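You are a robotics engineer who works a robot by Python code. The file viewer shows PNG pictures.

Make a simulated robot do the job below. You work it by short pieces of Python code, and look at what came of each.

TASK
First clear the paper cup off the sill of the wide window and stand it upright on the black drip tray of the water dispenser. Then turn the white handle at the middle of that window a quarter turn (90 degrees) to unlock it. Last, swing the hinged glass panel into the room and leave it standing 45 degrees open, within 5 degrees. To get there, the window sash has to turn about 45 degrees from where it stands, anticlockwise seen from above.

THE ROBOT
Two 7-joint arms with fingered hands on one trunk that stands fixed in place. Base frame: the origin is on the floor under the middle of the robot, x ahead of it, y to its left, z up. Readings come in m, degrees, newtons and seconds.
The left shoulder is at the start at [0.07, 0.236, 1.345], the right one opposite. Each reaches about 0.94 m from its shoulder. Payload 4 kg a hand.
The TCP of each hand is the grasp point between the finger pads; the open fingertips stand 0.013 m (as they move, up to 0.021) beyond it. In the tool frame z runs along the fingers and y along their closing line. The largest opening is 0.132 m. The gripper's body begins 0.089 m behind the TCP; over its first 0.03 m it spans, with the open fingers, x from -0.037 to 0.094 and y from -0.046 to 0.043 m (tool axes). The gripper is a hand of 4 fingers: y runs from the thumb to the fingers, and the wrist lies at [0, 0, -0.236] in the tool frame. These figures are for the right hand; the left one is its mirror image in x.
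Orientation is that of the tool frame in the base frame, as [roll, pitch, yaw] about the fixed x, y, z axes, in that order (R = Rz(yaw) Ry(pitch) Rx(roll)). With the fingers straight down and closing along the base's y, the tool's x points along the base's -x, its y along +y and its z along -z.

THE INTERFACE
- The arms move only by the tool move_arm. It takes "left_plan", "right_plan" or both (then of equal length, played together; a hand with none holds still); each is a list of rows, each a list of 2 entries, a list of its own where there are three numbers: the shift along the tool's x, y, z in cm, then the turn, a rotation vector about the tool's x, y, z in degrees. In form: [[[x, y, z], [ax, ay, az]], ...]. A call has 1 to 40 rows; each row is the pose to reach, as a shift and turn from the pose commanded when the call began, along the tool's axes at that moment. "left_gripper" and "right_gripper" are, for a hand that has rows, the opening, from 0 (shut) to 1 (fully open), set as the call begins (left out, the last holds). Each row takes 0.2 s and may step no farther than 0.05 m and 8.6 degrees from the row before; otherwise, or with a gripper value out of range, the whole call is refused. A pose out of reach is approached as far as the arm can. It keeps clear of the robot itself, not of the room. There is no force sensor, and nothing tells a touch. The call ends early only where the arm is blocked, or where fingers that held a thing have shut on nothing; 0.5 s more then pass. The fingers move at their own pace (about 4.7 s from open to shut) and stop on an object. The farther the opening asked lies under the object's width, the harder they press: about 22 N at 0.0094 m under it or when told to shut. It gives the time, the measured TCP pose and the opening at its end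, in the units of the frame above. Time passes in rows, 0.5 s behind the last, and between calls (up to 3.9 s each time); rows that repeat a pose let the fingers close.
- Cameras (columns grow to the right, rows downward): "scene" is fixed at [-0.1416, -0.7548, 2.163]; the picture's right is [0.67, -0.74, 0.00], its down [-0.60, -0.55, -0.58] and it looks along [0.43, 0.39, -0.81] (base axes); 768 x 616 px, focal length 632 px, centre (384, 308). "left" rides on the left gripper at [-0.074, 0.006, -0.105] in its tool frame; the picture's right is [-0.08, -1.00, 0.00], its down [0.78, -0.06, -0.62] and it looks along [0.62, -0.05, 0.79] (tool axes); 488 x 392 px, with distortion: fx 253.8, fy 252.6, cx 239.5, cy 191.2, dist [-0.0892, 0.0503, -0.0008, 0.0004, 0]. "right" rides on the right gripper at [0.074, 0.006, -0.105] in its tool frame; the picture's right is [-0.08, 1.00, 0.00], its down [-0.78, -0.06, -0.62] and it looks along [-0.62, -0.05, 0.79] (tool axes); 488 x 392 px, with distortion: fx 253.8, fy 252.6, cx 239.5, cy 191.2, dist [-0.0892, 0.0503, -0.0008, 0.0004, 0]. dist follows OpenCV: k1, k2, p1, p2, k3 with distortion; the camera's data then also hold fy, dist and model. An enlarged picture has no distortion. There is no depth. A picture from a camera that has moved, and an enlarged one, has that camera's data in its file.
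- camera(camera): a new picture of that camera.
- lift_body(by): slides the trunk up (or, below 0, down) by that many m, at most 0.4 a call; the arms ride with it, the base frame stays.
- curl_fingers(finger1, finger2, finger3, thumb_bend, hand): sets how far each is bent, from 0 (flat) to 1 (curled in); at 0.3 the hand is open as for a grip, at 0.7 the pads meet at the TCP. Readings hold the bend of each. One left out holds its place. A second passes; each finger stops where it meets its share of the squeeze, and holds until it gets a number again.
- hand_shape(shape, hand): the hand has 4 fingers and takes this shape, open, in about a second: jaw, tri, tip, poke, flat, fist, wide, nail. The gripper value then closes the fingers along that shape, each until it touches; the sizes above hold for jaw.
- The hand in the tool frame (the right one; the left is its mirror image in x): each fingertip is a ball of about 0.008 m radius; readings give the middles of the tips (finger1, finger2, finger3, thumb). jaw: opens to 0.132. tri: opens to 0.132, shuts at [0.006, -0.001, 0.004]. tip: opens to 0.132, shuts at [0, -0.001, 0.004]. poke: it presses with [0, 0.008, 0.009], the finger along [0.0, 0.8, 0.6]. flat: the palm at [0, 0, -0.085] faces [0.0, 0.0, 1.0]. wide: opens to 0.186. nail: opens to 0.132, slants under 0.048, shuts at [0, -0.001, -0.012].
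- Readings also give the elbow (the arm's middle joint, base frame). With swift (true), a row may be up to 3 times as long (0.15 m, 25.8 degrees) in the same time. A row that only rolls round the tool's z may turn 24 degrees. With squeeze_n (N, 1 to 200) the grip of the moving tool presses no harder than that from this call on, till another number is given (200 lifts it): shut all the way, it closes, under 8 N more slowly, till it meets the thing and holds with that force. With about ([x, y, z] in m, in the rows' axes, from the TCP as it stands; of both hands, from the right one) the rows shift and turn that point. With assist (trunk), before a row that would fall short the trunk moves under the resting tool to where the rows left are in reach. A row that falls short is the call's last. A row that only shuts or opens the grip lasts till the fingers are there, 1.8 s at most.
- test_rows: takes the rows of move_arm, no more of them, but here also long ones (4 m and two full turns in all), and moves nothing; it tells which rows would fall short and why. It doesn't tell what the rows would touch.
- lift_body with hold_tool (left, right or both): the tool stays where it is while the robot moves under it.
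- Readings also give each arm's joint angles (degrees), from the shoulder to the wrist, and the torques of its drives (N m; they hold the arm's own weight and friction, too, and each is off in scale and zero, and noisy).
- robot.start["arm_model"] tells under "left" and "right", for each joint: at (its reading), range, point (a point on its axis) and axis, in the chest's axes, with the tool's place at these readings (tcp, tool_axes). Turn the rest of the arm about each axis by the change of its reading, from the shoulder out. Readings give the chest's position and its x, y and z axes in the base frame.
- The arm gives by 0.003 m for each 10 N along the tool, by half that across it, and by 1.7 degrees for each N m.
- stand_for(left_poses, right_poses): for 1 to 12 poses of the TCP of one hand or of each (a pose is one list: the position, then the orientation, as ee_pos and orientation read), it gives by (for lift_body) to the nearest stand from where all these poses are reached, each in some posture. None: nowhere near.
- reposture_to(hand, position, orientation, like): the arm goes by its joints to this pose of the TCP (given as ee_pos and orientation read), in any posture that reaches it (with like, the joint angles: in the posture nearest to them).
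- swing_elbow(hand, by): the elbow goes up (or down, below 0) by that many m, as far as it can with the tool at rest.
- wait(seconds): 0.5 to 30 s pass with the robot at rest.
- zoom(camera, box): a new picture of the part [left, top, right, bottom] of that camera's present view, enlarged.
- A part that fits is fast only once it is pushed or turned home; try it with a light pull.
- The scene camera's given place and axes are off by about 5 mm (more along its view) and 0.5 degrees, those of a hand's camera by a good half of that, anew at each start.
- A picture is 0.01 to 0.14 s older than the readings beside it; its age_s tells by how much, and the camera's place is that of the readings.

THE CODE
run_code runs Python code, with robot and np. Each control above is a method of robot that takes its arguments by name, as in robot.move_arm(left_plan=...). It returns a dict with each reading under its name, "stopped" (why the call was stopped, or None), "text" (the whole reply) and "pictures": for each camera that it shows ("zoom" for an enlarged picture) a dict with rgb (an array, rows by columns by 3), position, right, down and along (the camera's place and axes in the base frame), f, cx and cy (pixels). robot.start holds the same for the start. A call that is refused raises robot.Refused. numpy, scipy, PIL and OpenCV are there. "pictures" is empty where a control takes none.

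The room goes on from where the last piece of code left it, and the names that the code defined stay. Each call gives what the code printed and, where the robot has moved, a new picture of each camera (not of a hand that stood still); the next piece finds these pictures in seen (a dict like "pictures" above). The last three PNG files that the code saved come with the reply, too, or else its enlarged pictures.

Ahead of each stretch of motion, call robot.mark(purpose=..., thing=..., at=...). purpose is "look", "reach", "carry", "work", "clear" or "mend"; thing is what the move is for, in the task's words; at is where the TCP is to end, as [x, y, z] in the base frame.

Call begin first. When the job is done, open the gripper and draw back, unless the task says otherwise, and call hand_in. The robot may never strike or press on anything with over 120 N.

Request:
begin()

```text
The code runs in /workdir/runs/start0.
time: 0.0
left_ee_pos: [0.5206, 0.2168, 1.2115]
left_orientation: [179.9, 0.0, -180.0]
left_opening: 0.1316
left_shape: jaw
left_bend: [0.3, 0.3, 0.3, 0.3]
left_fingertips: [[-0.0231, 0.0741, 0.0058], [-0.0007, 0.0749, 0.0051], [0.0233, 0.0743, 0.0047], [-0.0009, -0.076, 0.0046]]
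left_joint angles: [130.4, 36.1, -115.8, 101.7, -83.7, 30.9, -120.1]
left_joint torques: [16.98, -3.32, 7.32, -5.23, -0.08, 0.12, 0.07]
left_elbow: [0.3058, 0.4188, 1.5252]
right_ee_pos: [0.2826, -0.4597, 1.2681]
right_orientation: [179.9, -0.1, 179.9]
right_opening: 0.1318
right_shape: jaw
right_bend: [0.3, 0.3, 0.3, 0.3]
right_fingertips: [[0.023, 0.0744, 0.0056], [0.0001, 0.0741, 0.0059], [-0.0236, 0.0739, 0.0056], [0.0002, -0.0747, 0.004]]
right_joint angles: [27.3, 139.0, -12.9, 129.2, -75.0, 46.0, 27.7]
right_joint torques: [1.91, 11.79, 4.1, -4.21, -0.07, 0.07, 0.01]
right_elbow: [-0.0205, -0.4679, 1.59]
trunk travel left (down, up): [-0.824, 0.116]
chest position: [0.003, -0.0004, 1.3444]
chest axes: [[1.0, 0.0, -0.0023], [0.0, 1.0, 0.0006], [0.0023, -0.0006, 1.0]]
at 0 s; pictures: scene, right, left
```

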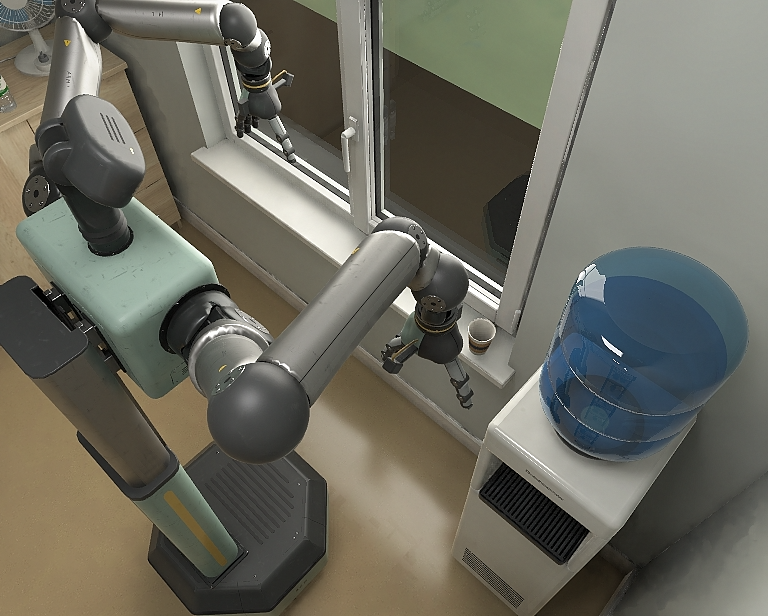

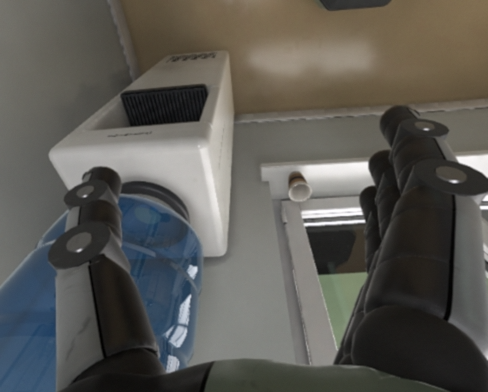

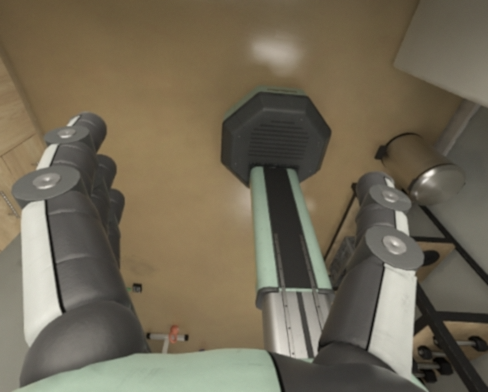

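```python
import json
print(robot.start.keys())
print(robot.start['arm_model'])
for k,v in robot.start['pictures'].items():
    print(k,{a:b for a,b in v.items() if a!='rgb'})
from PIL import Image
def save(p,n): Image.fromarray(p['rgb']).save(n)
z1=robot.zoom(camera='scene',box=[430,280,550,400])['pictures']['zoom']; save(z1,'z1.png')
z2=robot.zoom(camera='scene',box=[300,90,420,210])['pictures']['zoom']; save(z2,'z2.png')
z3=robot.zoom(camera='scene',box=[440,400,660,616])['pictures']['zoom']; save(z3,'z3.png')
for z in (z1,z2,z3): print({a:b for a,b in z.items() if a!='rgb'}, z['rgb'].shape)
```

```text
dict_keys(['stopped', 'text', 'time', 'left_ee_pos', 'left_orientation', 'left_opening', 'left_shape', 'left_bend', 'left_fingertips', 'left_joint angles', 'left_joint torques', 'left_elbow', 'right_ee_pos', 'right_orientation', 'right_opening', 'right_shape', 'right_bend', 'right_fingertips', 'right_joint angles', 'right_joint torques', 'right_elbow', 'trunk travel left (down, up)', 'chest position', 'chest axes', 'pictures', 'arm_model'])
{'left': {'at': [130.43, 36.11, -115.8, 101.67, -83.69, 30.95, -120.12], 'range': [[-66.0, 170.0], [-23.0, 147.0], [-147.0, 147.0], [2.0, 144.0], [-84.0, 84.0], [-115.0, 115.0], [-172.0, 172.0]], 'point': [[0.0669, 0.1631, 0.0003], [0.0669, 0.2363, 0.0003], [0.1309, 0.2978, 0.055], [0.3016, 0.4184, 0.1831], [0.4784, 0.1989, 0.1736], [0.5135, 0.2191, 0.1064], [0.5138, 0.2191, 0.0514]], 'axis': [[0.0, -1.0, 0.0006], [-0.6502, 0.0005, 0.7597], [-0.6138, -0.5897, -0.5249], [0.3905, 0.3511, -0.851], [-0.7399, -0.4304, -0.5171], [-0.5016, 0.8651, -0.0023], [-0.004, 0.0004, 1.0]], 'slides': [False, False, False, False, False, False, False], 'tcp': [0.5145, 0.219, -0.1299], 'tool_axes': [[-1.0, 0.0002, -0.004], [0.0002, 1.0, -0.0004], [0.004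, -0.0004, -1.0]]}, 'right': {'at': [27.28, 139.02, -12.89, 129.18, -75.01, 46.03, 27.67], 'range': [[-66.0, 170.0], [-23.0, 147.0], [-147.0, 147.0], [2.0, 144.0], [-84.0, 84.0], [-115.0, 115.0], [-172.0, 172.0]], 'point': [[0.0669, -0.1614, 0.0005], [0.0669, -0.2347, 0.0006], [0.0307, -0.303, 0.0705], [-0.0246, -0.4676, 0.2435], [0.2496, -0.4074, 0.2168], [0.276, -0.4575, 0.1624], [0.2762, -0.4575, 0.1074]], 'axis': [[0.0, -1.0, 0.0006], [-0.8877, -0.0003, -0.4604], [-0.3476, -0.6554, 0.6706], [-0.0963, 0.7363, 0.6697], [0.3198, -0.6143, 0.7214], [0.8856, 0.4644, 0.0029], [0.0037, -0.0007, -1.0]], 'slides': [False, False, False, False, False, False, False], 'tcp': [0.2769, -0.4577, -0.0739], 'tool_axes': [[-1.0, -0.0002, -0.0037], [-0.0002, 1.0, -0.0007], [0.0037, -0.0007, -1.0]]}}
scene {'position': array([-0.1416, -0.7548,  2.163 ]), 'right': array([ 0.6748, -0.738 ,  0.    ]), 'down': array([-0.6011, -0.5496, -0.5801]), 'along': array([ 0.4282,  0.3915, -0.8145]), 'f': 632.5, 'cx': 384.0, 'cy': 308.0, 'age_s': 0.038}
right {'position': array([ 0.2109, -0.4532,  1.3716]), 'right': array([7.75e-02, 9.97e-01, 1.00e-04]), 'down': array([ 0.7861, -0.0612,  0.6152]), 'along': array([ 0.6134, -0.0475, -0.7884]), 'f': 253.8, 'cx': 239.5, 'cy': 191.2, 'fy': 252.6, 'dist': array([-0.0892,  0.0503, -0.0008,  0.0004,  0.    ]), 'model': 'radial', 'age_s': 0.03}
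left {'position': array([0.594 , 0.2232, 1.3171]), 'right': array([ 0.0773, -0.997 , -0.0014]), 'down': array([-0.7851, -0.0617,  0.6162]), 'along': array([-0.6146, -0.0465, -0.7875]), 'f': 253.8, 'cx': 239.5, 'cy': 191.2, 'fy': 252.6, 'dist': array([-0.0892,  0.0503, -0.0008,  0.0004,  0.    ]), 'model': 'radial', 'age_s': 0.036}
{'position': array([-0.1416, -0.7548,  2.163 ]), 'right': array([ 0.6748, -0.738 ,  0.    ]), 'down': array([-0.6011, -0.5496, -0.5801]), 'along': array([ 0.4282,  0.3915, -0.8145]), 'f': 3247.0, 'cx': -160.1, 'cy': 143.7, 'age_s': 0.038} (616, 768, 3)
{'position': array([-0.1416, -0.7548,  2.163 ]), 'right': array([ 0.6748, -0.738 ,  0.    ]), 'down': array([-0.6011, -0.5496, -0.5801]), 'along': array([ 0.4282,  0.3915, -0.8145]), 'f': 3247.0, 'cx': 507.2, 'cy': 1119.1, 'age_s': 0.038} (616, 768, 3)
{'position': array([-0.1416, -0.7548,  2.163 ]), 'right': array([ 0.6748, -0.738 ,  0.    ]), 'down': array([-0.6011, -0.5496, -0.5801]), 'along': array([ 0.4282,  0.3915, -0.8145]), 'f': 1803.9, 'cx': -89.4, 'cy': -262.4, 'age_s': 0.038} (616, 768, 3)
at 0 s; pictures: z1.png, z2.png, z3.png
```

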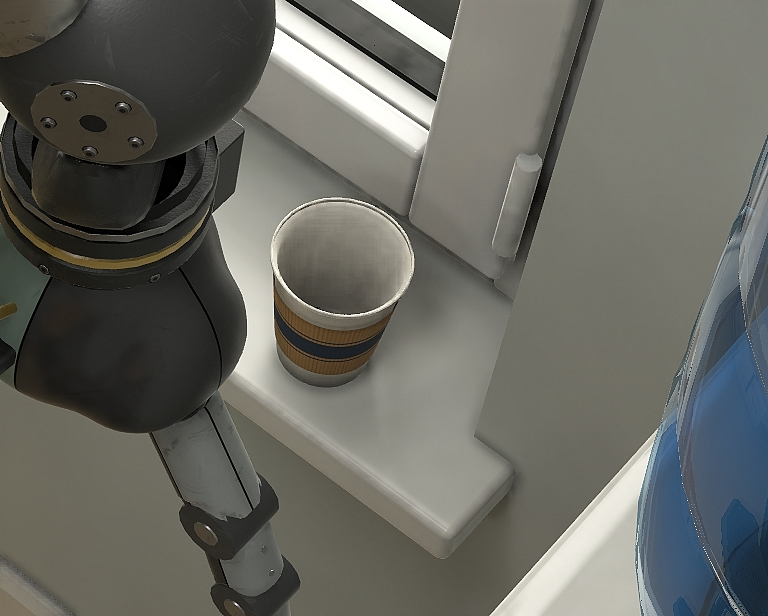

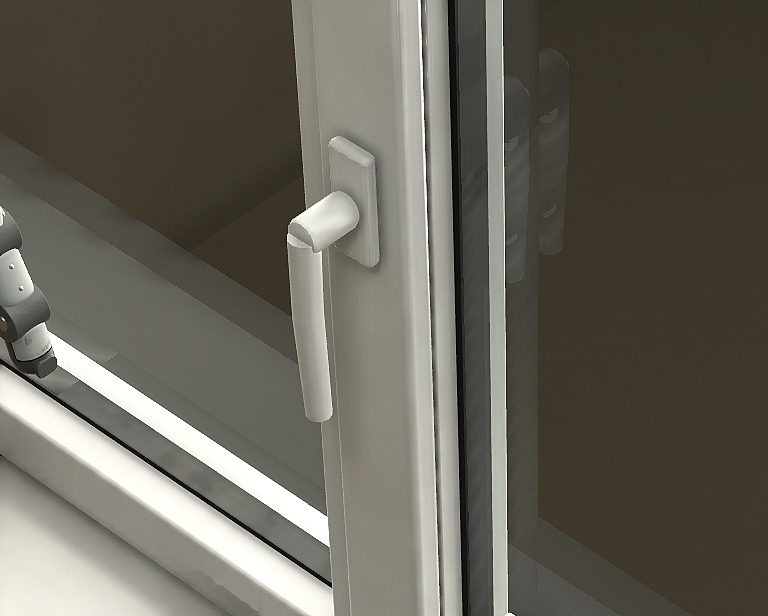

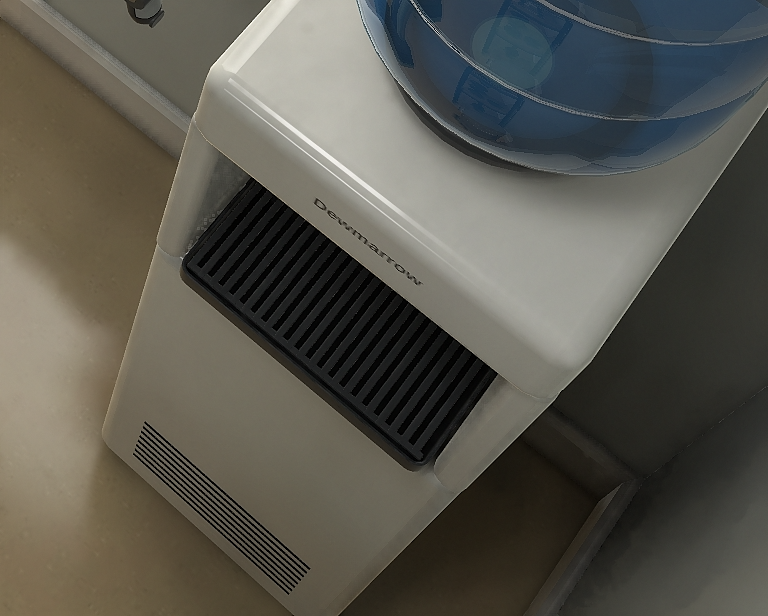

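```python
r1=robot.zoom(camera='right',box=[250,145,350,225])['pictures']['zoom']; save(r1,'r1.png')
r2=robot.zoom(camera='right',box=[40,35,250,203])['pictures']['zoom']; save(r2,'r2.png')
r3=robot.zoom(camera='right',box=[0,0,488,392])['pictures']['zoom']; save(r3,'r3.png')
for z in (r1,r2,r3): print({a:b for a,b in z.items() if a!='rgb'}, z['rgb'].shape)
```

```text
{'position': array([ 0.2109, -0.4532,  1.3716]), 'right': array([7.75e-02, 9.97e-01, 1.00e-04]), 'down': array([ 0.7861, -0.0612,  0.6152]), 'along': array([ 0.6134, -0.0475, -0.7884]), 'f': 1215.1, 'cx': -50.5, 'cy': 225.9, 'age_s': 0.03} (392, 488, 3)
{'position': array([ 0.2109, -0.4532,  1.3716]), 'right': array([7.75e-02, 9.97e-01, 1.00e-04]), 'down': array([ 0.7861, -0.0612,  0.6152]), 'along': array([ 0.6134, -0.0475, -0.7884]), 'f': 567.1, 'cx': 464.0, 'cy': 363.7, 'age_s': 0.03} (392, 488, 3)
{'position': array([ 0.2109, -0.4532,  1.3716]), 'right': array([7.75e-02, 9.97e-01, 1.00e-04]), 'down': array([ 0.7861, -0.0612,  0.6152]), 'along': array([ 0.6134, -0.0475, -0.7884]), 'f': 243.1, 'cx': 239.8, 'cy': 190.4, 'age_s': 0.03} (392, 488, 3)
at 0 s; pictures: r1.png, r2.png, r3.png
```

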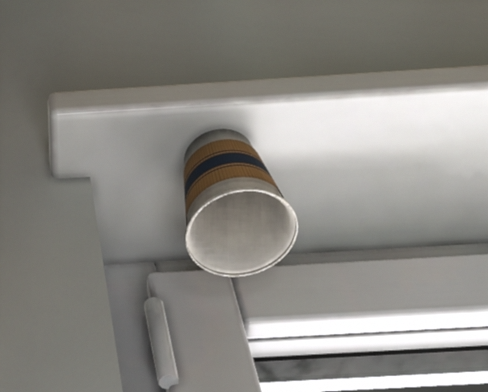

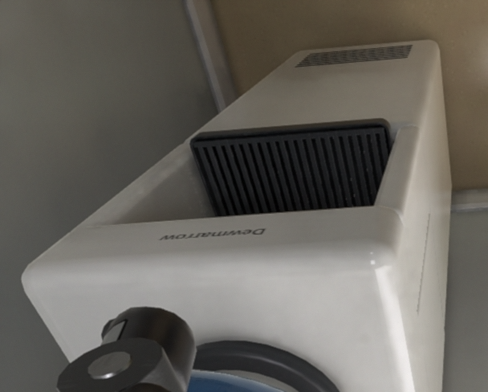

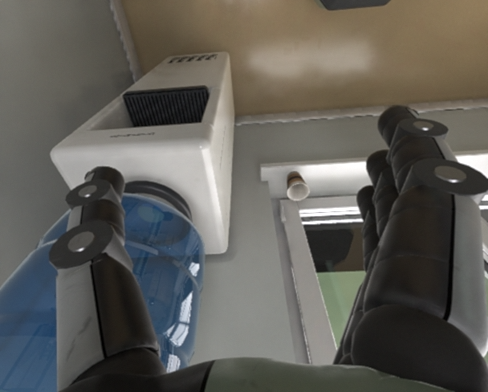

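```python
import cv2
from scipy.spatial.transform import Rotation as Rot
np.set_printoptions(precision=4,suppress=True,linewidth=160)
def ray(p,uv):
    u,v=uv
    if 'dist' in p and p.get('dist') is not None:
        K=np.array([[p['f'],0,p['cx']],[0,p['fy'],p['cy']],[0,0,1]])
        x,y=cv2.undistortPoints(np.array([[[u,v]]],float),K,np.array(p['dist']))[0,0]
    else:
        x=(u-p['cx'])/p['f'];y=(v-p['cy'])/p['f']
    d=np.array(p['along'])+x*np.array(p['right'])+y*np.array(p['down'])
    return np.array(p['position']),d/np.linalg.norm(d)
def tri(*obs):
    A=np.zeros((3,3));b=np.zeros(3);rs=[ray(p,uv) for p,uv in obs]
    for o,d in rs:
        M=np.eye(3)-np.outer(d,d);A+=M;b+=M@o
    X=np.linalg.solve(A,b)
    return X,[round(float(np.linalg.norm(np.cross(X-o,d))),4) for o,d in rs]
def onplane(p,uv,ax,val):
    o,d=ray(p,uv);return o+d*(val-o[ax])/d[ax]
def proj(p,X):
    v=np.array(X)-p['position'];z=v@p['along'];x=v@p['right']/z;y=v@p['down']/z
    if 'dist' in p:
        k1,k2,p1,p2,k3=p['dist'];r2=x*x+y*y;s=1+k1*r2+k2*r2*r2
        x,y=x*s+2*p1*x*y+p2*(r2+2*x*x),y*s+p1*(r2+2*y*y)+2*p2*x*y
        return np.array([p['cx']+p['f']*x,p['cy']+p['fy']*y])
    return np.array([p['cx']+p['f']*x,p['cy']+p['f']*y])
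S0=robot.start['pictures']['scene'];R0=robot.start['pictures']['right']
for n,a,b in [('cup rim',(z1,(343,257)),(r1,(242,233))),
 ('sill corner',(z1,(443,538)),(r1,(54,112))),
 ('notch',(z1,(474,435)),(r1,(91,178))),
 ('hinge top',(z1,(528,160)),(r1,(168,381))),
 ('hinge bot',(z1,(503,250)),(r1,(153,303))),
 ('sash low corner',(z1,(497,280)),(r1,(148,275))),
 ('sash joint',(z1,(410,218)),(r1,(230,268))),
 ('tray L',(z3,(184,262)),(r2,(387,128))),
 ('tray R',(z3,(420,464)),(r2,(192,143))),
 ('top L',(z3,(218,68)),(r2,(385,258))),
 ('top R',(z3,(572,362)),(r2,(27,280))),
 ('D',(z3,(316,203)),(r2,(264,231))),
 ('w',(z3,(422,283)),(r2,(160,238))),
 ('vent UL',(z3,(146,422)),(r2,(408,58))),
 ('vent UR',(z3,(309,568)),(r2,(295,67))),
 ('vent LL',(z3,(133,454)),(r2,(412,45))),
 ('seam up L',(z3,(194,122)),(r2,(400,210))),
 ('seam low L',(z3,(160,247)),(r2,(416,124))),
 ]:
    print(n,*tri(a,b))
print(onplane(S0,(460,440),2,0),onplane(S0,(300,315),2,0),onplane(S0,(185,225),2,0))
print(onplane(z3,(104,440),2,0), onplane(r2,(438,42),2,0))
```

```text
cup rim [ 0.7793 -0.2863  0.6663] [0.006, 0.006]
sill corner [ 0.7335 -0.4124  0.5572] [0.0031, 0.0031]
notch [ 0.8002 -0.3847  0.5566] [0.004, 0.004]
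hinge top [ 0.8406 -0.3497  0.754 ] [0.0047, 0.0047]
hinge bot [ 0.8439 -0.3492  0.6653] [0.0056, 0.0056]
sash low corner [ 0.8562 -0.3463  0.6176] [0.0054, 0.0054]
sash joint [ 0.8651 -0.279   0.6048] [0.0065, 0.0065]
tray L [ 0.4109 -0.5666  0.6272] [0.0032, 0.0032]
tray R [ 0.404  -0.81    0.6416] [0.0011, 0.0011]
top L [ 0.4301 -0.5363  0.9425] [0.0022, 0.0022]
top R [ 0.4178 -0.8375  0.9522] [0.0017, 0.0017]
D [ 0.412  -0.6455  0.9058] [0.0002, 0.0002]
w [ 0.4089 -0.7345  0.9146] [0.0014, 0.0014]
vent UL [ 0.4176 -0.5815  0.1347] [0.0066, 0.0066]
vent UR [ 0.4118 -0.7983  0.1543] [0.005, 0.005]
vent LL [ 0.4134 -0.5821  0.0144] [0.0067, 0.0067]
seam up L [ 0.4276 -0.5323  0.8456] [0.001, 0.001]
seam low L [ 0.4238 -0.5355  0.5769] [0.005, 0.005]
[ 0.7458 -0.3199  0.    ] [0.733 0.519 0.   ] [0.7219 1.2835 0.    ]
[ 0.4124 -0.5503  0.    ] [ 0.4086 -0.5237  0.    ]
at 0 s; pictures: none, as the robot has not moved
```

```python
st=robot.start
def Rm(o): return Rot.from_euler('xyz',o,degrees=True).as_matrix()
def tips(st,h): return np.array(st[h+'_ee_pos'])+np.array(st[h+'_fingertips'])@Rm(st[h+'_orientation']).T
def draw(p,pts,name,r=None,scale=1):
    im=p['rgb'].copy()
    if scale!=1: im=cv2.resize(im,None,fx=scale,fy=scale,interpolation=cv2.INTER_CUBIC)
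    for X in pts:
        u=(proj(p,X))*scale
        if not np.all(np.abs(u)<1e4): continue
        cv2.circle(im,(int(round(u[0])),int(round(u[1]))),1,(255,0,0),-1)
        if r:
            z=(np.array(X)-p['position'])@p['along']
            cv2.circle(im,(int(round(u[0])),int(round(u[1]))),int(r*p['f']/z*scale),(255,0,0),1)
    Image.fromarray(im).save(name)
za=robot.zoom(camera='scene',box=[220,80,330,180])['pictures']['zoom']; draw(za,tips(st,'left'),'a.png',0.008)
zb=robot.zoom(camera='scene',box=[380,320,500,420])['pictures']['zoom']; draw(zb,tips(st,'right'),'b.png',0.008)
zc=robot.zoom(camera='scene',box=[170,0,630,400])['pictures']['zoom']; save(zc,'c.png')
print([proj(za,X) for X in tips(st,'left')],[proj(zb,X) for X in tips(st,'right')])
```

```text
[array([242.4504, 270.6013]), array([195.4573, 296.4058]), array([147.0938, 326.9091]), array([466.8292, 477.9303])] [array([ 31.8862, 215.3869]), array([ 89.6864, 163.4756]), array([148.1294, 109.3334]), array([519.6556, 493.4331])]
at 0 s; pictures: a.png, b.png, c.png
```

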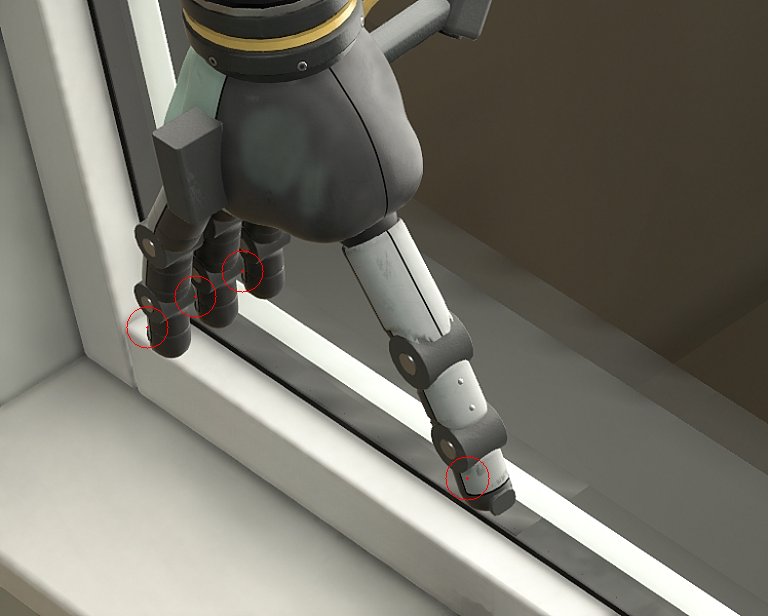

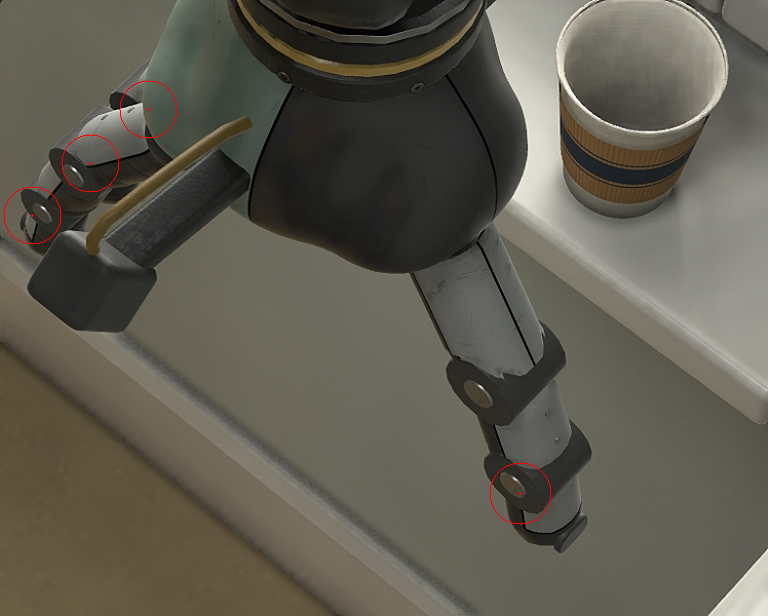

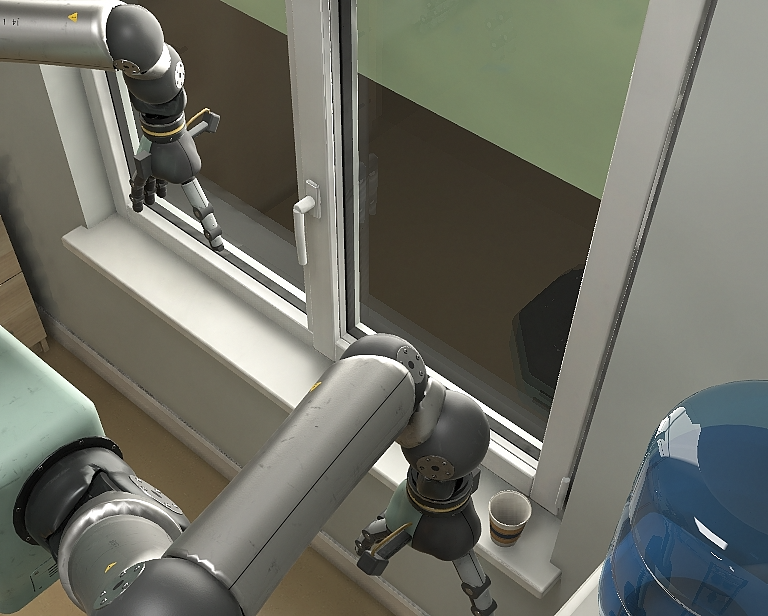

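```python
from scipy.ndimage import map_coordinates, gaussian_filter
def fitedge(p,a,b,w=4,n=40,sign=0):
    g=gaussian_filter(p['rgb'].astype(float).mean(2),0.8)
    a=np.array(a,float);b=np.array(b,float);t=(b-a)/np.linalg.norm(b-a);nr=np.array([-t[1],t[0]])
    s=np.arange(-w,w+.01,0.25);P=[]
    prof=[]
    for k in np.linspace(0,1,n):
        c=a+(b-a)*k;q=c+s[:,None]*nr
        v=np.mean([map_coordinates(g,[(q+t*j)[:,1],(q+t*j)[:,0]],order=3,mode='nearest',prefilter=False) for j in (-1,0,1)],0)
        prof.append((c,np.gradient(v)))
    if sign==0:
        sign=1 if np.mean([d.max() for c,d in prof])>np.mean([-d.min() for c,d in prof]) else -1
    for c,d in prof: P.append(c+nr*s[np.argmax(d*sign)])
    P=np.array(P);m=np.ones(len(P),bool)
    for it in range(5):
        c=P[m].mean(0);u,_,vt=np.linalg.svd(P[m]-c);e=(P-c)@vt[1];m=np.abs(e)<max(0.35,2*np.median(np.abs(e)))
    A=c+vt[0]*((a-c)@vt[0]);B=c+vt[0]*((b-c)@vt[0])
    return A+0.5,B+0.5,float(e[m].std()),int(m.sum())
Ls={'rstile_in':(zc,(650,5),(546,430)),'reveal_r':(zc,(720,5),(556,550)),'reveal_l':(zc,(43,72),(85,222)),'cst_l':(zc,(286,5),(297,190)),'cst_glass':(zc,(357,5),(359,320)),
'sill':(zc,(70,248),(270,400)),'skirt':(zc,(60,325),(230,460))}
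im=zc['rgb'].copy();E={}
for k,(p,a,b) in Ls.items():
    E[k]=fitedge(p,a,b);print(k,E[k]);cv2.line(im,tuple(int(x) for x in E[k][0]),tuple(int(x) for x in E[k][1]),(255,0,0),1)
Image.fromarray(im).save('a.png')
zd=robot.zoom(camera='scene',box=[320,160,440,260])['pictures']['zoom']; save(zd,'b.png')
draw(R0,tips(st,'right'),'c.png',0.008,2)
```

```text
rstile_in (array([648.5114,   5.0179]), array([545.4152, 430.237 ]), 0.14018243080199166, 39)
reveal_r (array([716.5169,   4.307 ]), array([553.2211, 549.5179]), 0.10650046186913492, 38)
reveal_l (array([41.7418, 73.0194]), array([ 85.8678, 222.3914]), 0.07905635012397895, 40)
cst_l (array([285.4149,   5.5742]), array([298.0591, 190.4618]), 0.14124929754458979, 38)
cst_glass (array([357.1592,   5.5028]), array([359.7875, 320.4976]), 0.17813921833558372, 29)
sill (array([ 73.622, 244.561]), array([270.4505, 400.5625]), 0.8513292727032113, 34)
skirt (array([ 60.9518, 324.9323]), array([230.7992, 460.1241]), 0.12985567176542398, 35)
at 0 s; pictures: a.png, b.png, c.png
```

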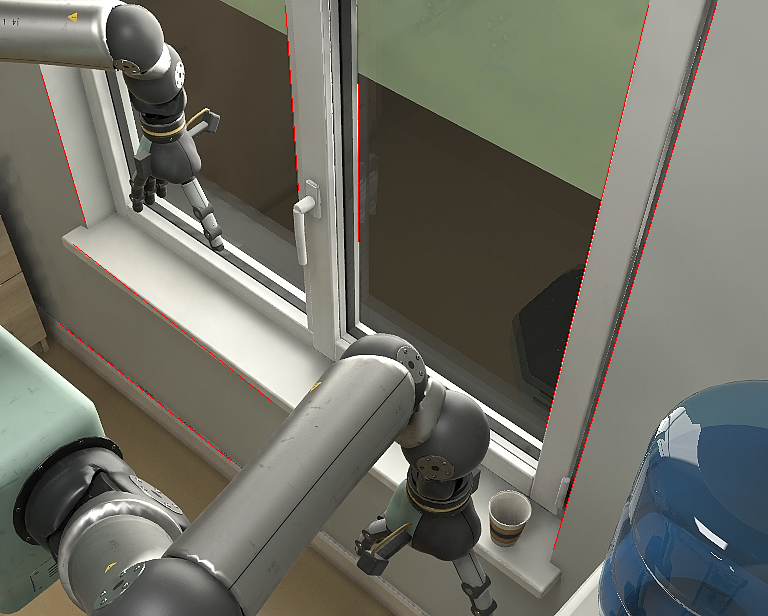

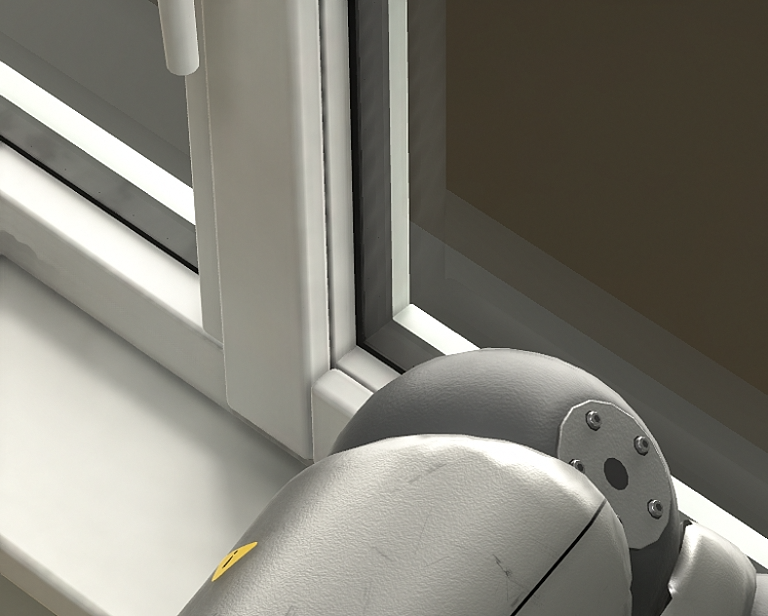

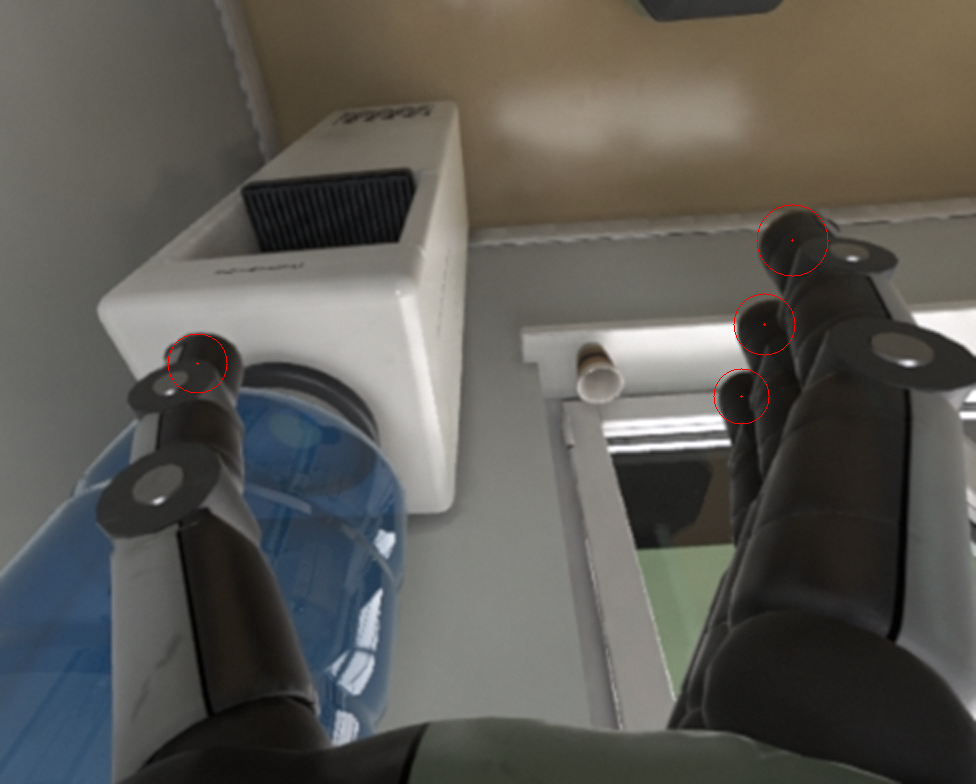

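```python
from scipy.optimize import least_squares
def corr(p,c):
    M=np.array([p['right'],p['down'],p['along']]).T
    M2=M@Rot.from_rotvec(c[:3]).as_matrix()
    q={k:v for k,v in p.items()}
    q['right'],q['down'],q['along']=M2.T;q['position']=np.array(p['position'])+M@c[3:6]
    return q
def camid(p):
    if 'cam' in p: return p['cam']
    return 0 if abs(p['position'][2]-2.163)<1e-3 else 1
OBS={'cup rim':[(z1,(343,257)),(r1,(242,233))],
 'notch':[(z1,(474,435)),(r1,(91,178))],
 'hinge top':[(z1,(528,160)),(r1,(168,381))],
 'sash low corner':[(z1,(497,280)),(r1,(148,275))],
 'sash joint':[(z1,(410,218)),(r1,(230,268))],
 'tray L':[(z3,(184,262)),(r2,(387,128))],
 'tray R':[(z3,(420,464)),(r2,(192,143))],
 'D':[(z3,(316,203)),(r2,(264,231))],
 'w':[(z3,(422,283)),(r2,(160,238))],
 'vent UL':[(z3,(146,422)),(r2,(408,58))],
 'vent UR':[(z3,(309,568)),(r2,(295,67))],
 'vent LL':[(z3,(133,454)),(r2,(412,45))],
 'sill back':[(z1,(513,300)),(r1,(104,265))],
 }
tl=tips(st,'left');tr=tips(st,'right')
KNOWN=[(za,(264,280),tl[0],4),(za,(218,307),tl[1],4),(za,(170,338),tl[2],4),(za,(489,489),tl[3],5),(zb,(542,517),tr[3],6),
 (R0,(398.5,122.5),tr[0],2),(R0,(382,165),tr[1],2),(R0,(372,199),tr[2],2),(R0,(101,182),tr[3],2.5)]
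VERT=[(zc,E[k][0],E[k][1],0.4) for k in ('rstile_in','reveal_r','reveal_l','cst_l','cst_glass')]
EXTRA=[lambda P,C:(P['tray L'][2]-P['tray R'][2])/0.002, lambda P,C:(P['vent UL'][2]-P['vent UR'][2])/0.002,
 lambda P,C:(P['vent UL'][0]-P['vent LL'][0])/0.001,lambda P,C:(P['vent UL'][1]-P['vent LL'][1])/0.001,
 lambda P,C:(P['notch'][2]-P['sill back'][2])/0.001]
def BA(verbose=True):
    global CAM,PT
    names=list(OBS);x0=np.concatenate([np.zeros(18)]+[tri(*OBS[n])[0] if len(OBS[n])>1 else onplane(*OBS[n][0],0,0.8) for n in names])
    def f(x):
        C=x[:18].reshape(3,6);P=dict(zip(names,x[18:].reshape(-1,3)));r=[]
        r+=list(C[0]/np.array([.006,.006,.006,.004,.004,.007]))
        for i in (1,2): r+=list(C[i]/np.array([.0035,.0035,.0035,.002,.002,.003]))
        cache={}
        def cc(p):
            if id(p) not in cache: cache[id(p)]=corr(p,C[camid(p)])
            return cache[id(p)]
        for n in names:
            for p,uv in OBS[n]:
                d=np.linalg.norm(P[n]-p['position']);s=np.hypot(1.2,p['f']*np.hypot(0.0007/d,0.001 if camid(p) else 0))
                r+=list((proj(cc(p),P[n])-uv)/s)
        for p,uv,X,s in KNOWN: r+=list((proj(cc(p),X)-uv)/s)
        for p,a,b,s in VERT:
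            q=cc(p);da=ray(q,a)[1];db=ray(q,b)[1];n=np.cross(da,[0,0,1]);n/=np.linalg.norm(n);r.append(n@db*p['f']/s)
        for e in EXTRA: r.append(e(P,C))
        return np.array(r)
    s=least_squares(f,x0,loss='soft_l1',x_scale=0.01)
    CAM=s.x[:18].reshape(3,6);PT=dict(zip(names,s.x[18:].reshape(-1,3)))
    sd=np.sqrt(np.diag(np.linalg.pinv(s.jac.T@s.jac)))
    if verbose:
        print('cost',s.cost,len(s.fun)-len(x0));print(CAM)
        for i,n in enumerate(names): print(n,PT[n],sd[18+3*i:21+3*i],[np.round(proj(K_(p),PT[n])-uv,1).tolist() for p,uv in OBS[n]])
def K_(p): return corr(p,CAM[camid(p)])
BA()
zs=PT['notch'][2]
for uv in [(85,228),(62,238),(117,211),(541,590),(561,570)]: print(onplane(K_(zc),uv,2,zs))
print(onplane(K_(S0),(460,440),2,0),onplane(K_(S0),(300,315),2,0),onplane(K_(S0),(185,225),2,0))
print(onplane(K_(r2),(470,189),2,0),onplane(K_(R0),(480,99),2,0))
xs=PT['sash joint'][0]
print('rose',onplane(K_(z2),(343,212),0,xs-0.012),'stile',onplane(K_(zd),(228,406),0,xs),onplane(K_(zd),(308,460),0,xs))
```

```text
cost 20.70666496637403 41
[[ 0.0021 -0.007   0.0003  0.0014 -0.0016  0.0052]
 [-0.0013 -0.0008 -0.0025 -0.0008 -0.0009 -0.0005]
 [ 0.      0.     -0.      0.     -0.      0.    ]]
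cup rim [ 0.7449 -0.2936  0.7123] [0.0086 0.0041 0.0133] [[-0.1, -0.3], [-0.5, -0.3]]
notch [ 0.7461 -0.3923  0.637 ] [0.0075 0.0031 0.0125] [[-1.1, -0.2], [-2.2, 1.1]]
hinge top [ 0.8132 -0.3509  0.7843] [0.0069 0.0029 0.0092] [[0.3, 0.8], [1.4, 0.6]]
sash low corner [ 0.8173 -0.3508  0.667 ] [0.008  0.0032 0.0119] [[-0.1, -0.2], [-0.4, -0.3]]
sash joint [ 0.8286 -0.2857  0.6509] [0.0095 0.0044 0.0141] [[-0.2, -0.5], [-0.8, -0.4]]
tray L [ 0.3962 -0.5609  0.6718] [0.0023 0.0019 0.0059] [[-0.1, 0.1], [-0.0, 0.2]]
tray R [ 0.3938 -0.7967  0.6717] [0.0024 0.0027 0.0058] [[0.6, -0.5], [0.1, -1.4]]
D [ 0.4007 -0.6369  0.9302] [0.0023 0.0019 0.0048] [[0.3, -0.3], [-0.0, -0.5]]
w [ 0.3998 -0.7239  0.9348] [0.0021 0.0023 0.0041] [[-0.5, 0.7], [0.1, 1.2]]
vent UL [ 0.4002 -0.5756  0.208 ] [0.0033 0.0024 0.011 ] [[-0.7, -0.2], [-1.0, -0.0]]
vent UR [ 0.3995 -0.7839  0.2081] [0.0034 0.0029 0.0109] [[0.0, 0.1], [0.2, 0.1]]
vent LL [ 0.4    -0.5754  0.077 ] [0.0034 0.0024 0.0136] [[0.3, 0.2], [0.4, 0.4]]
sill back [ 0.8316 -0.358   0.6371] [0.0084 0.0035 0.0125] [[1.2, 0.6], [29.2, -0.5]]
[0.7461 0.9512 0.637 ]
[0.6881 0.963  0.637 ]
[0.8357 0.9432 0.637 ]
[ 0.6893 -0.4158  0.637 ]
[ 0.7464 -0.418   0.637 ]
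[ 0.7417 -0.3027  0.    ] [0.7276 0.5378 0.    ] [0.7153 1.3072 0.    ]
[ 0.7334 -0.4816  0.    ] [0.7362 0.8247 0.    ]
rose [0.8166 0.2527 1.0478] stile [0.8286 0.2786 0.6476] [0.8286 0.2205 0.6488]
at 0 s; pictures: none, as the robot has not moved
```

```python
del OBS['sill back']; EXTRA.pop(); BA(False)
AM=robot.start['arm_model']
def FK(h,q,cz=1.3444,full=False):
    m=AM[h];T=np.eye(4);pts=[]
    for i in range(7):
        a=np.array(m['axis'][i]);a=a/np.linalg.norm(a);p=np.array(m['point'][i])
        pts.append(T[:3,:3]@p+T[:3,3])
        th=np.radians(q[i]-m['at'][i]);Kx=np.array([[0,-a[2],a[1]],[a[2],0,-a[0]],[-a[1],a[0],0]])
        R=np.eye(3)+np.sin(th)*Kx+(1-np.cos(th))*Kx@Kx
        A=np.eye(4);A[:3,:3]=R;A[:3,3]=p-R@p;T=T@A
    Rc=np.array(st['chest axes']).T;pc=np.array([0.003,-0.0004,cz])
    pos=Rc@(T[:3,:3]@np.array(m['tcp'])+T[:3,3])+pc;R=Rc@T[:3,:3]@np.array(m['tool_axes']).T
    if full: return pos,R,np.array(pts)@Rc.T+pc
    return pos,R
print(FK('right',st['right_joint angles'],full=True))
def IK(h,pos,R,cz,q0,w=0.002,mid=False):
    rg=np.array(AM[h]['range'])
    ref=rg.mean(1) if mid else np.array(q0,float)
    def f(q):
        p,Rr=FK(h,q,cz)
        return np.concatenate([(p-pos)*100,Rot.from_matrix(R.T@Rr).as_rotvec()*30,(((q-ref)/(rg[:,1]-rg[:,0])*2)**3*0.1 if mid else (q-ref)*w)])
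    s=least_squares(f,np.clip(q0,rg[:,0]+1,rg[:,1]-1),bounds=(rg[:,0],rg[:,1]),max_nfev=60)
    return s.x,np.linalg.norm(s.fun[:6])
def allIK(h,pos,R,cz,n=10):
    rg=np.array(AM[h]['range']);out=[];rs=np.random.RandomState(0)
    for i in range(n):
        q,e=IK(h,np.array(pos),R,cz,rs.uniform(rg[:,0],rg[:,1]),mid=True)
        if e<0.05 and not any(np.abs(q-o).max()<15 for o in out): out.append(q)
    return out
def RT(yaw,pitch,roll):
    # tool z heading yaw, pitched down by pitch; roll 0 = tool x up
    B=np.array([[0,0,1],[0,-1,0],[1,0,0]],float)
    return Rot.from_euler('ZYX',[yaw,pitch,roll],degrees=True).as_matrix()@B
def eul(R): return Rot.from_matrix(R).as_euler('xyz',degrees=True).tolist()
for cz in (1.0,):
  for roll in (0,180):
    for n,pos,R in [('cup',(0.745,-0.294,0.69),RT(0,20,roll)),('pre',(0.3,-0.66,0.74),RT(-10,20,roll)),('tray',(0.45,-0.68,0.725),RT(-10,20,roll))]:
        for q in allIK('right',pos,R,cz,6): print(cz,roll,n,q.round(0),FK('right',q,cz,True)[2][3])
print(onplane(K_(z3),(194,122),0,0.41),onplane(K_(z3),(497,375),0,0.40),onplane(K_(z3),(250,178),0,0.40),onplane(K_(r2),(375,207),0,0.40),onplane(K_(r2),(90,225),0,0.40))
print(onplane(K_(z3),(497,375),2,0.672),onplane(K_(z3),(250,178),2,0.672))
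```

```text
(array([ 0.2798, -0.458 ,  1.2695]), array([[-1.    , -0.0001,  0.0017],
       [-0.0001,  1.    , -0.0002],
       [-0.0017, -0.0002, -1.    ]]), array([[ 0.0699, -0.1618,  1.3446],
       [ 0.0699, -0.2351,  1.3447],
       [ 0.0338, -0.3035,  1.4146],
       [-0.0211, -0.4682,  1.5876],
       [ 0.253 , -0.4079,  1.5603],
       [ 0.2793, -0.458 ,  1.5058],
       [ 0.2794, -0.4579,  1.4508]]))
1.0 0 cup [  88.   52. -126.   98.   15.  -43. -169.] [ 0.304  -0.4921  0.9732]
1.0 0 cup [ 32.  49. -49.  98.   5. -39. 151.] [ 0.2178 -0.4821  0.8035]
1.0 0 cup [ 13.  13.  -1.  98.  -9. -40. 107.] [ 0.1763 -0.3125  0.6774]
1.0 0 pre [  71.  135. -123.  116.   25.   13.  169.] [-0.1516 -0.4983  1.0577]
1.0 0 tray [ -10.  112.  -68.  101.   56.  -11. -164.] [ 0.0985 -0.5678  1.1009]
1.0 0 tray [ 117.  128. -128.  105.  -11.    2.  158.] [-0.0958 -0.523   0.894 ]
1.0 0 tray [  63.    8.  101.  105.   24. -106.  -29.] [ 0.3701 -0.3169  0.8428]
1.0 180 cup [ 25.  44. -38.  98.   3. -39. -36.] [ 0.205  -0.4629  0.7734]
1.0 180 cup [ 58.  56. -86.  98.  11. -41.  -9.] [ 0.2577 -0.5062  0.8869]
1.0 180 pre [  58.  130. -122.  115.   39.   11.   -6.] [-0.11   -0.5197  1.0911]
1.0 180 pre [  35.  121. -117.  113.   59.    5.    1.] [-0.0327 -0.5459  1.1206]
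1.0 180 pre [-41.  20.  80. 113. -59.   5. -42.] [-0.1345 -0.3814  0.7586]
1.0 180 tray [-25.  32.  61. 102. -51.  -9. -44.] [-0.034  -0.4447  0.7416]
1.0 180 tray [  51.  110. -104.  104.   32.   -2.    3.] [-0.0064 -0.5712  1.0537]
1.0 180 tray [  57.    9.   93.  103.   45. -108.  139.] [ 0.3513 -0.3217  0.8135]
1.0 180 tray [  5. 110. -76. 102.  50.  -8.  13.] [ 0.0691 -0.5712  1.0933]
[ 0.41   -0.5284  0.886 ] [ 0.4    -0.7964  0.8923] [ 0.4    -0.5866  0.8925] [ 0.4    -0.5471  0.8988] [ 0.4    -0.8077  0.8924]
[ 0.4934 -0.804   0.672 ] [ 0.4935 -0.5576  0.672 ]
at 0 s; pictures: none, as the robot has not moved
```

```python
L0=robot.start['pictures']['left'];L0['cam']=2
l1=robot.zoom(camera='left',box=[270,100,488,392])['pictures']['zoom'];l1['cam']=2; draw(l1,[],'a.png',scale=2)
print('corner',onplane(K_(S0),(622,578),2,0),onplane(K_(R0),(115,0),2,0),onplane(K_(R0),(135,75),2,0))
print('shelf leg',onplane(L0,(322,262),2,0),onplane(L0,(385,155),2,0))
# cup size
q=K_(z1);zr=PT['cup rim'][2]
print([onplane(q,uv,2,zr) for uv in [(271,250),(414,262),(343,198),(343,317)]])
print([onplane(q,uv,2,PT['notch'][2]) for uv in [(281,362),(322,388),(366,368)]])
```

```text
corner [ 0.7222 -0.9824  0.    ] [ 0.1639 -1.0058  0.    ] [ 0.4779 -1.0177  0.    ]
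shelf leg [-1.1537 -0.6222  0.    ] [-0.0864 -0.7116  0.    ]
[array([ 0.7225, -0.2626,  0.7124]), array([ 0.7679, -0.3236,  0.7124]), array([ 0.7754, -0.2703,  0.7124]), array([ 0.7147, -0.3169,  0.7124])]
[array([ 0.719 , -0.2836,  0.6259]), array([ 0.7209, -0.3106,  0.6259]), array([ 0.7476, -0.3206,  0.6259])]
at 0 s; pictures: a.png
```

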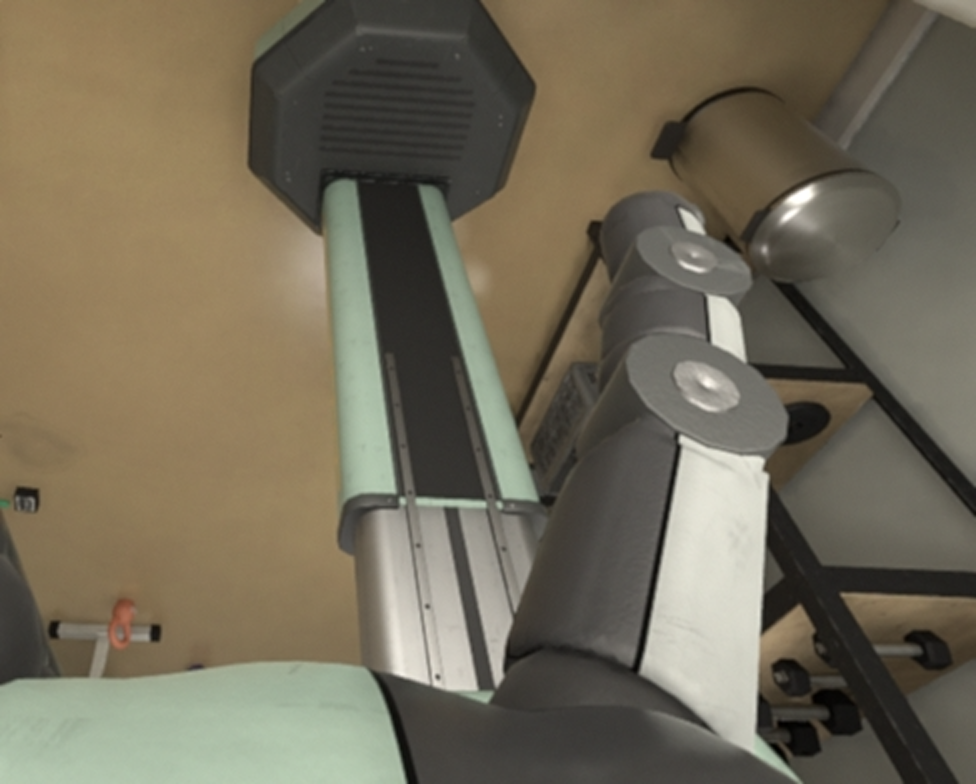

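```python
print('shelf leg',onplane(l1,(297,113),2,0))
from scipy.interpolate import CubicSpline, PchipInterpolator
from scipy.spatial.transform import Slerp, RotationSpline
CMD={h:(np.array(st[h+'_ee_pos']),Rm(st[h+'_orientation'])) for h in ('left','right')}
def path(start,wps,v=0.04,w=6.5,ramp=3,ein=True,eout=True):
    P=np.array([start[0]]+[np.array(p,float) for p,R in wps]);Rs=Rot.from_matrix([start[1]]+[R for p,R in wps])
    d=np.maximum(np.linalg.norm(np.diff(P,axis=0),axis=1)/v,np.degrees((Rs[:-1].inv()*Rs[1:]).magnitude())/w)
    t=np.concatenate([[0],np.cumsum(d)])
    fp=CubicSpline(t,P,bc_type='natural');fr=Slerp(t,Rs)
    tt=np.linspace(0,t[-1],400);pp=fp(tt);rr=fr(tt)
    s=np.concatenate([[0],np.cumsum(np.maximum(np.linalg.norm(np.diff(pp,axis=0),axis=1)/v,np.degrees((rr[:-1].inv()*rr[1:]).magnitude())/w))])
    n=1
    while True:
        k=np.arange(n);sp=np.ones(n)
        if ein: sp=np.minimum(sp,(k+1)/(ramp+0.0))
        if eout: sp=np.minimum(sp,(n-k)/(ramp+0.0))
        if sp.sum()>=s[-1]: break
        n+=1
    u=np.clip(np.interp(np.cumsum(sp)/sp.sum()*s[-1],s,tt),0,t[-1])
    return [(fp(x),fr(x).as_matrix()) for x in u]
def rows(h,poses):
    p0,R0_=CMD[h]
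    return [[(R0_.T@(p-p0)*100).tolist(),np.degrees(Rot.from_matrix(R0_.T@R).as_rotvec()).tolist()] for p,R in poses]
def show(r,h):
    print('t',r['time'],'stopped',r['stopped'],'chest',r['chest position'])
    for k in ('ee_pos','orientation','opening','bend','joint angles','joint torques','elbow'): print(' ',k,r[h+'_'+k])
    print('  err',np.array(r[h+'_ee_pos'])-CMD[h][0],np.degrees(Rot.from_matrix(Rm(r[h+'_orientation'])@CMD[h][1].T).as_rotvec()))
def go(h,poses,grip=None,**kw):
    global last
    a={h+'_plan':rows(h,poses)}
    if grip is not None: a[h+'_gripper']=grip
    r=robot.move_arm(**a,**kw);last=r
    CMD[h]=poses[-1]
    show(r,h)
    if r['stopped']: print(r['text']);CMD[h]=(np.array(r[h+'_ee_pos']),Rm(r[h+'_orientation']))
    return r
def sim(h,poses,cz,q0,step=3):
    q=np.array(q0,float)
    for i,(p,R) in enumerate(poses):
        q,e=IK(h,p,R,cz,q)
        if i%step==0 or i==len(poses)-1: print(i,p,q.round(0),round(e,2),FK(h,q,cz,True)[2][3])
    return q
Rg=RT(0,20,180);Rt=RT(-25,20,180)
print(robot.stand_for(right_poses=[list(p)+eul(R) for p,R in [((0.745,-0.294,0.68),Rg),((0.29,-0.53,0.74),Rt),((0.45,-0.68,0.72),Rt)]])['text'])
for dz in (-0.2,-0.28):
    s0=(CMD['right'][0]+[0,0,dz],CMD['right'][1])
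    A=path(s0,[((0.62,-0.294,0.725),Rg)])
    B=path(A[-1],[((0.745,-0.294,0.68),Rg)])
    C=path(B[-1],[((0.70,-0.296,0.72),Rg),((0.5,-0.33,0.74),RT(-5,20,180)),((0.33,-0.43,0.745),RT(-18,20,180)),((0.285,-0.54,0.745),Rt),((0.34,-0.63,0.745),Rt),((0.45,-0.68,0.735),Rt)])
    print(dz);sim('right',A+B+C,1.3444+dz,st['right_joint angles'],4)
```

```text
shelf leg [-0.3218 -0.5968  0.    ]
by: -0.3
-0.2
0 [ 0.2913 -0.4555  1.0593] [ 27. 137. -13. 130. -73.  43.  30.] 0.0 [-0.0168 -0.4773  1.3801]
4 [ 0.3864 -0.4087  0.9625] [ 26. 119. -18. 141. -60.   9.  48.] 0.0 [ 0.025  -0.543   1.3023]
8 [ 0.4902 -0.3577  0.857 ] [ 11.  92. -25. 138. -44. -37.  32.] 0.0 [ 0.0984 -0.5827  1.1472]
12 [ 0.594  -0.3067  0.7514] [  5.  58. -43. 115.  21. -39. -38.] 0.0 [ 0.109  -0.5178  0.9443]
16 [ 0.6513 -0.294   0.7137] [ 11.  46. -47.  98.  25. -28. -43.] 0.0 [ 0.1388 -0.4699  0.8962]
20 [ 0.745 -0.294  0.68 ] [ 23.  35. -47.  75.  17. -20. -41.] 0.0 [ 0.207  -0.4134  0.8782]
24 [ 0.6475 -0.3009  0.7402] [ 10.  49. -45. 103.  25. -33. -43.] 0.0 [ 0.1357 -0.4806  0.906 ]
28 [ 0.4948 -0.3315  0.7398] [-12.  60. -48. 122.  51. -30. -52.] 0.0 [ 0.0509 -0.5255  0.9526]
32 [ 0.3571 -0.4027  0.7438] [-33.  68. -51. 129.  78. -21. -55.] 0.0 [ 0.0028 -0.548   1.0061]
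36 [ 0.2847 -0.5358  0.745 ] [-66.  77. -27. 120.  84. -19. -32.] 0.18 [-0.0042 -0.5699  1.0812]
40 [ 0.3771 -0.6532  0.7425] [-52.  94. -36. 102.  70. -30.   1.] 0.0 [ 0.0903 -0.5829  1.1284]
43 [ 0.45  -0.68   0.735] [-42.  87. -26.  94.  49. -25.   3.] 0.0 [ 0.0713 -0.5815  1.1042]
-0.28
0 [ 0.292  -0.4551  0.9808] [ 27. 137. -13. 130. -73.  44.  30.] 0.0 [-0.017  -0.4769  1.3005]
4 [ 0.3951 -0.4045  0.9004] [ 26. 120. -15. 141. -60.  10.  49.] 0.0 [ 0.0233 -0.5401  1.2272]
8 [ 0.5075 -0.3492  0.8127] [  8.  87. -13. 139. -53. -38.  35.] 0.0 [ 0.1038 -0.5815  1.0436]
12 [ 0.6106 -0.2986  0.7323] [  3.  55. -34. 120.  17. -42. -40.] 0.0 [ 0.1064 -0.5115  0.8552]
16 [ 0.6825 -0.294   0.7025] [ 12.  45. -37. 104.  14. -35. -43.] 0.0 [ 0.1499 -0.4693  0.819 ]
20 [ 0.7359 -0.2943  0.6893] [ 20.  40. -37.  92.  10. -31. -43.] 0.0 [ 0.1885 -0.4414  0.8098]
24 [ 0.609  -0.3062  0.7443] [  2.  55. -33. 121.  22. -43. -44.] 0.0 [ 0.1031 -0.509   0.8514]
28 [ 0.4578 -0.3441  0.7393] [-28.  66. -33. 138.  57. -36. -60.] 0.0 [ 0.0187 -0.5444  0.9119]
32 [ 0.3296 -0.4304  0.745 ] [-66.  76. -24. 144.  84. -19. -58.] 0.23 [-0.0087 -0.5683  0.9982]
36 [ 0.2944 -0.5734  0.7453] [-66.  74. -18. 123.  84. -24. -38.] 6.77 [-0.013  -0.5666  0.9952]
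40 [ 0.413 -0.668  0.739] [-28. 108. -58. 109.  65. -33.  10.] 0.0 [ 0.1233 -0.5734  1.1305]
42 [ 0.45  -0.68   0.735] [-26. 106. -51. 105.  55. -33.  14.] 0.0 [ 0.1208 -0.5751  1.1232]
at 0 s; pictures: scene
```

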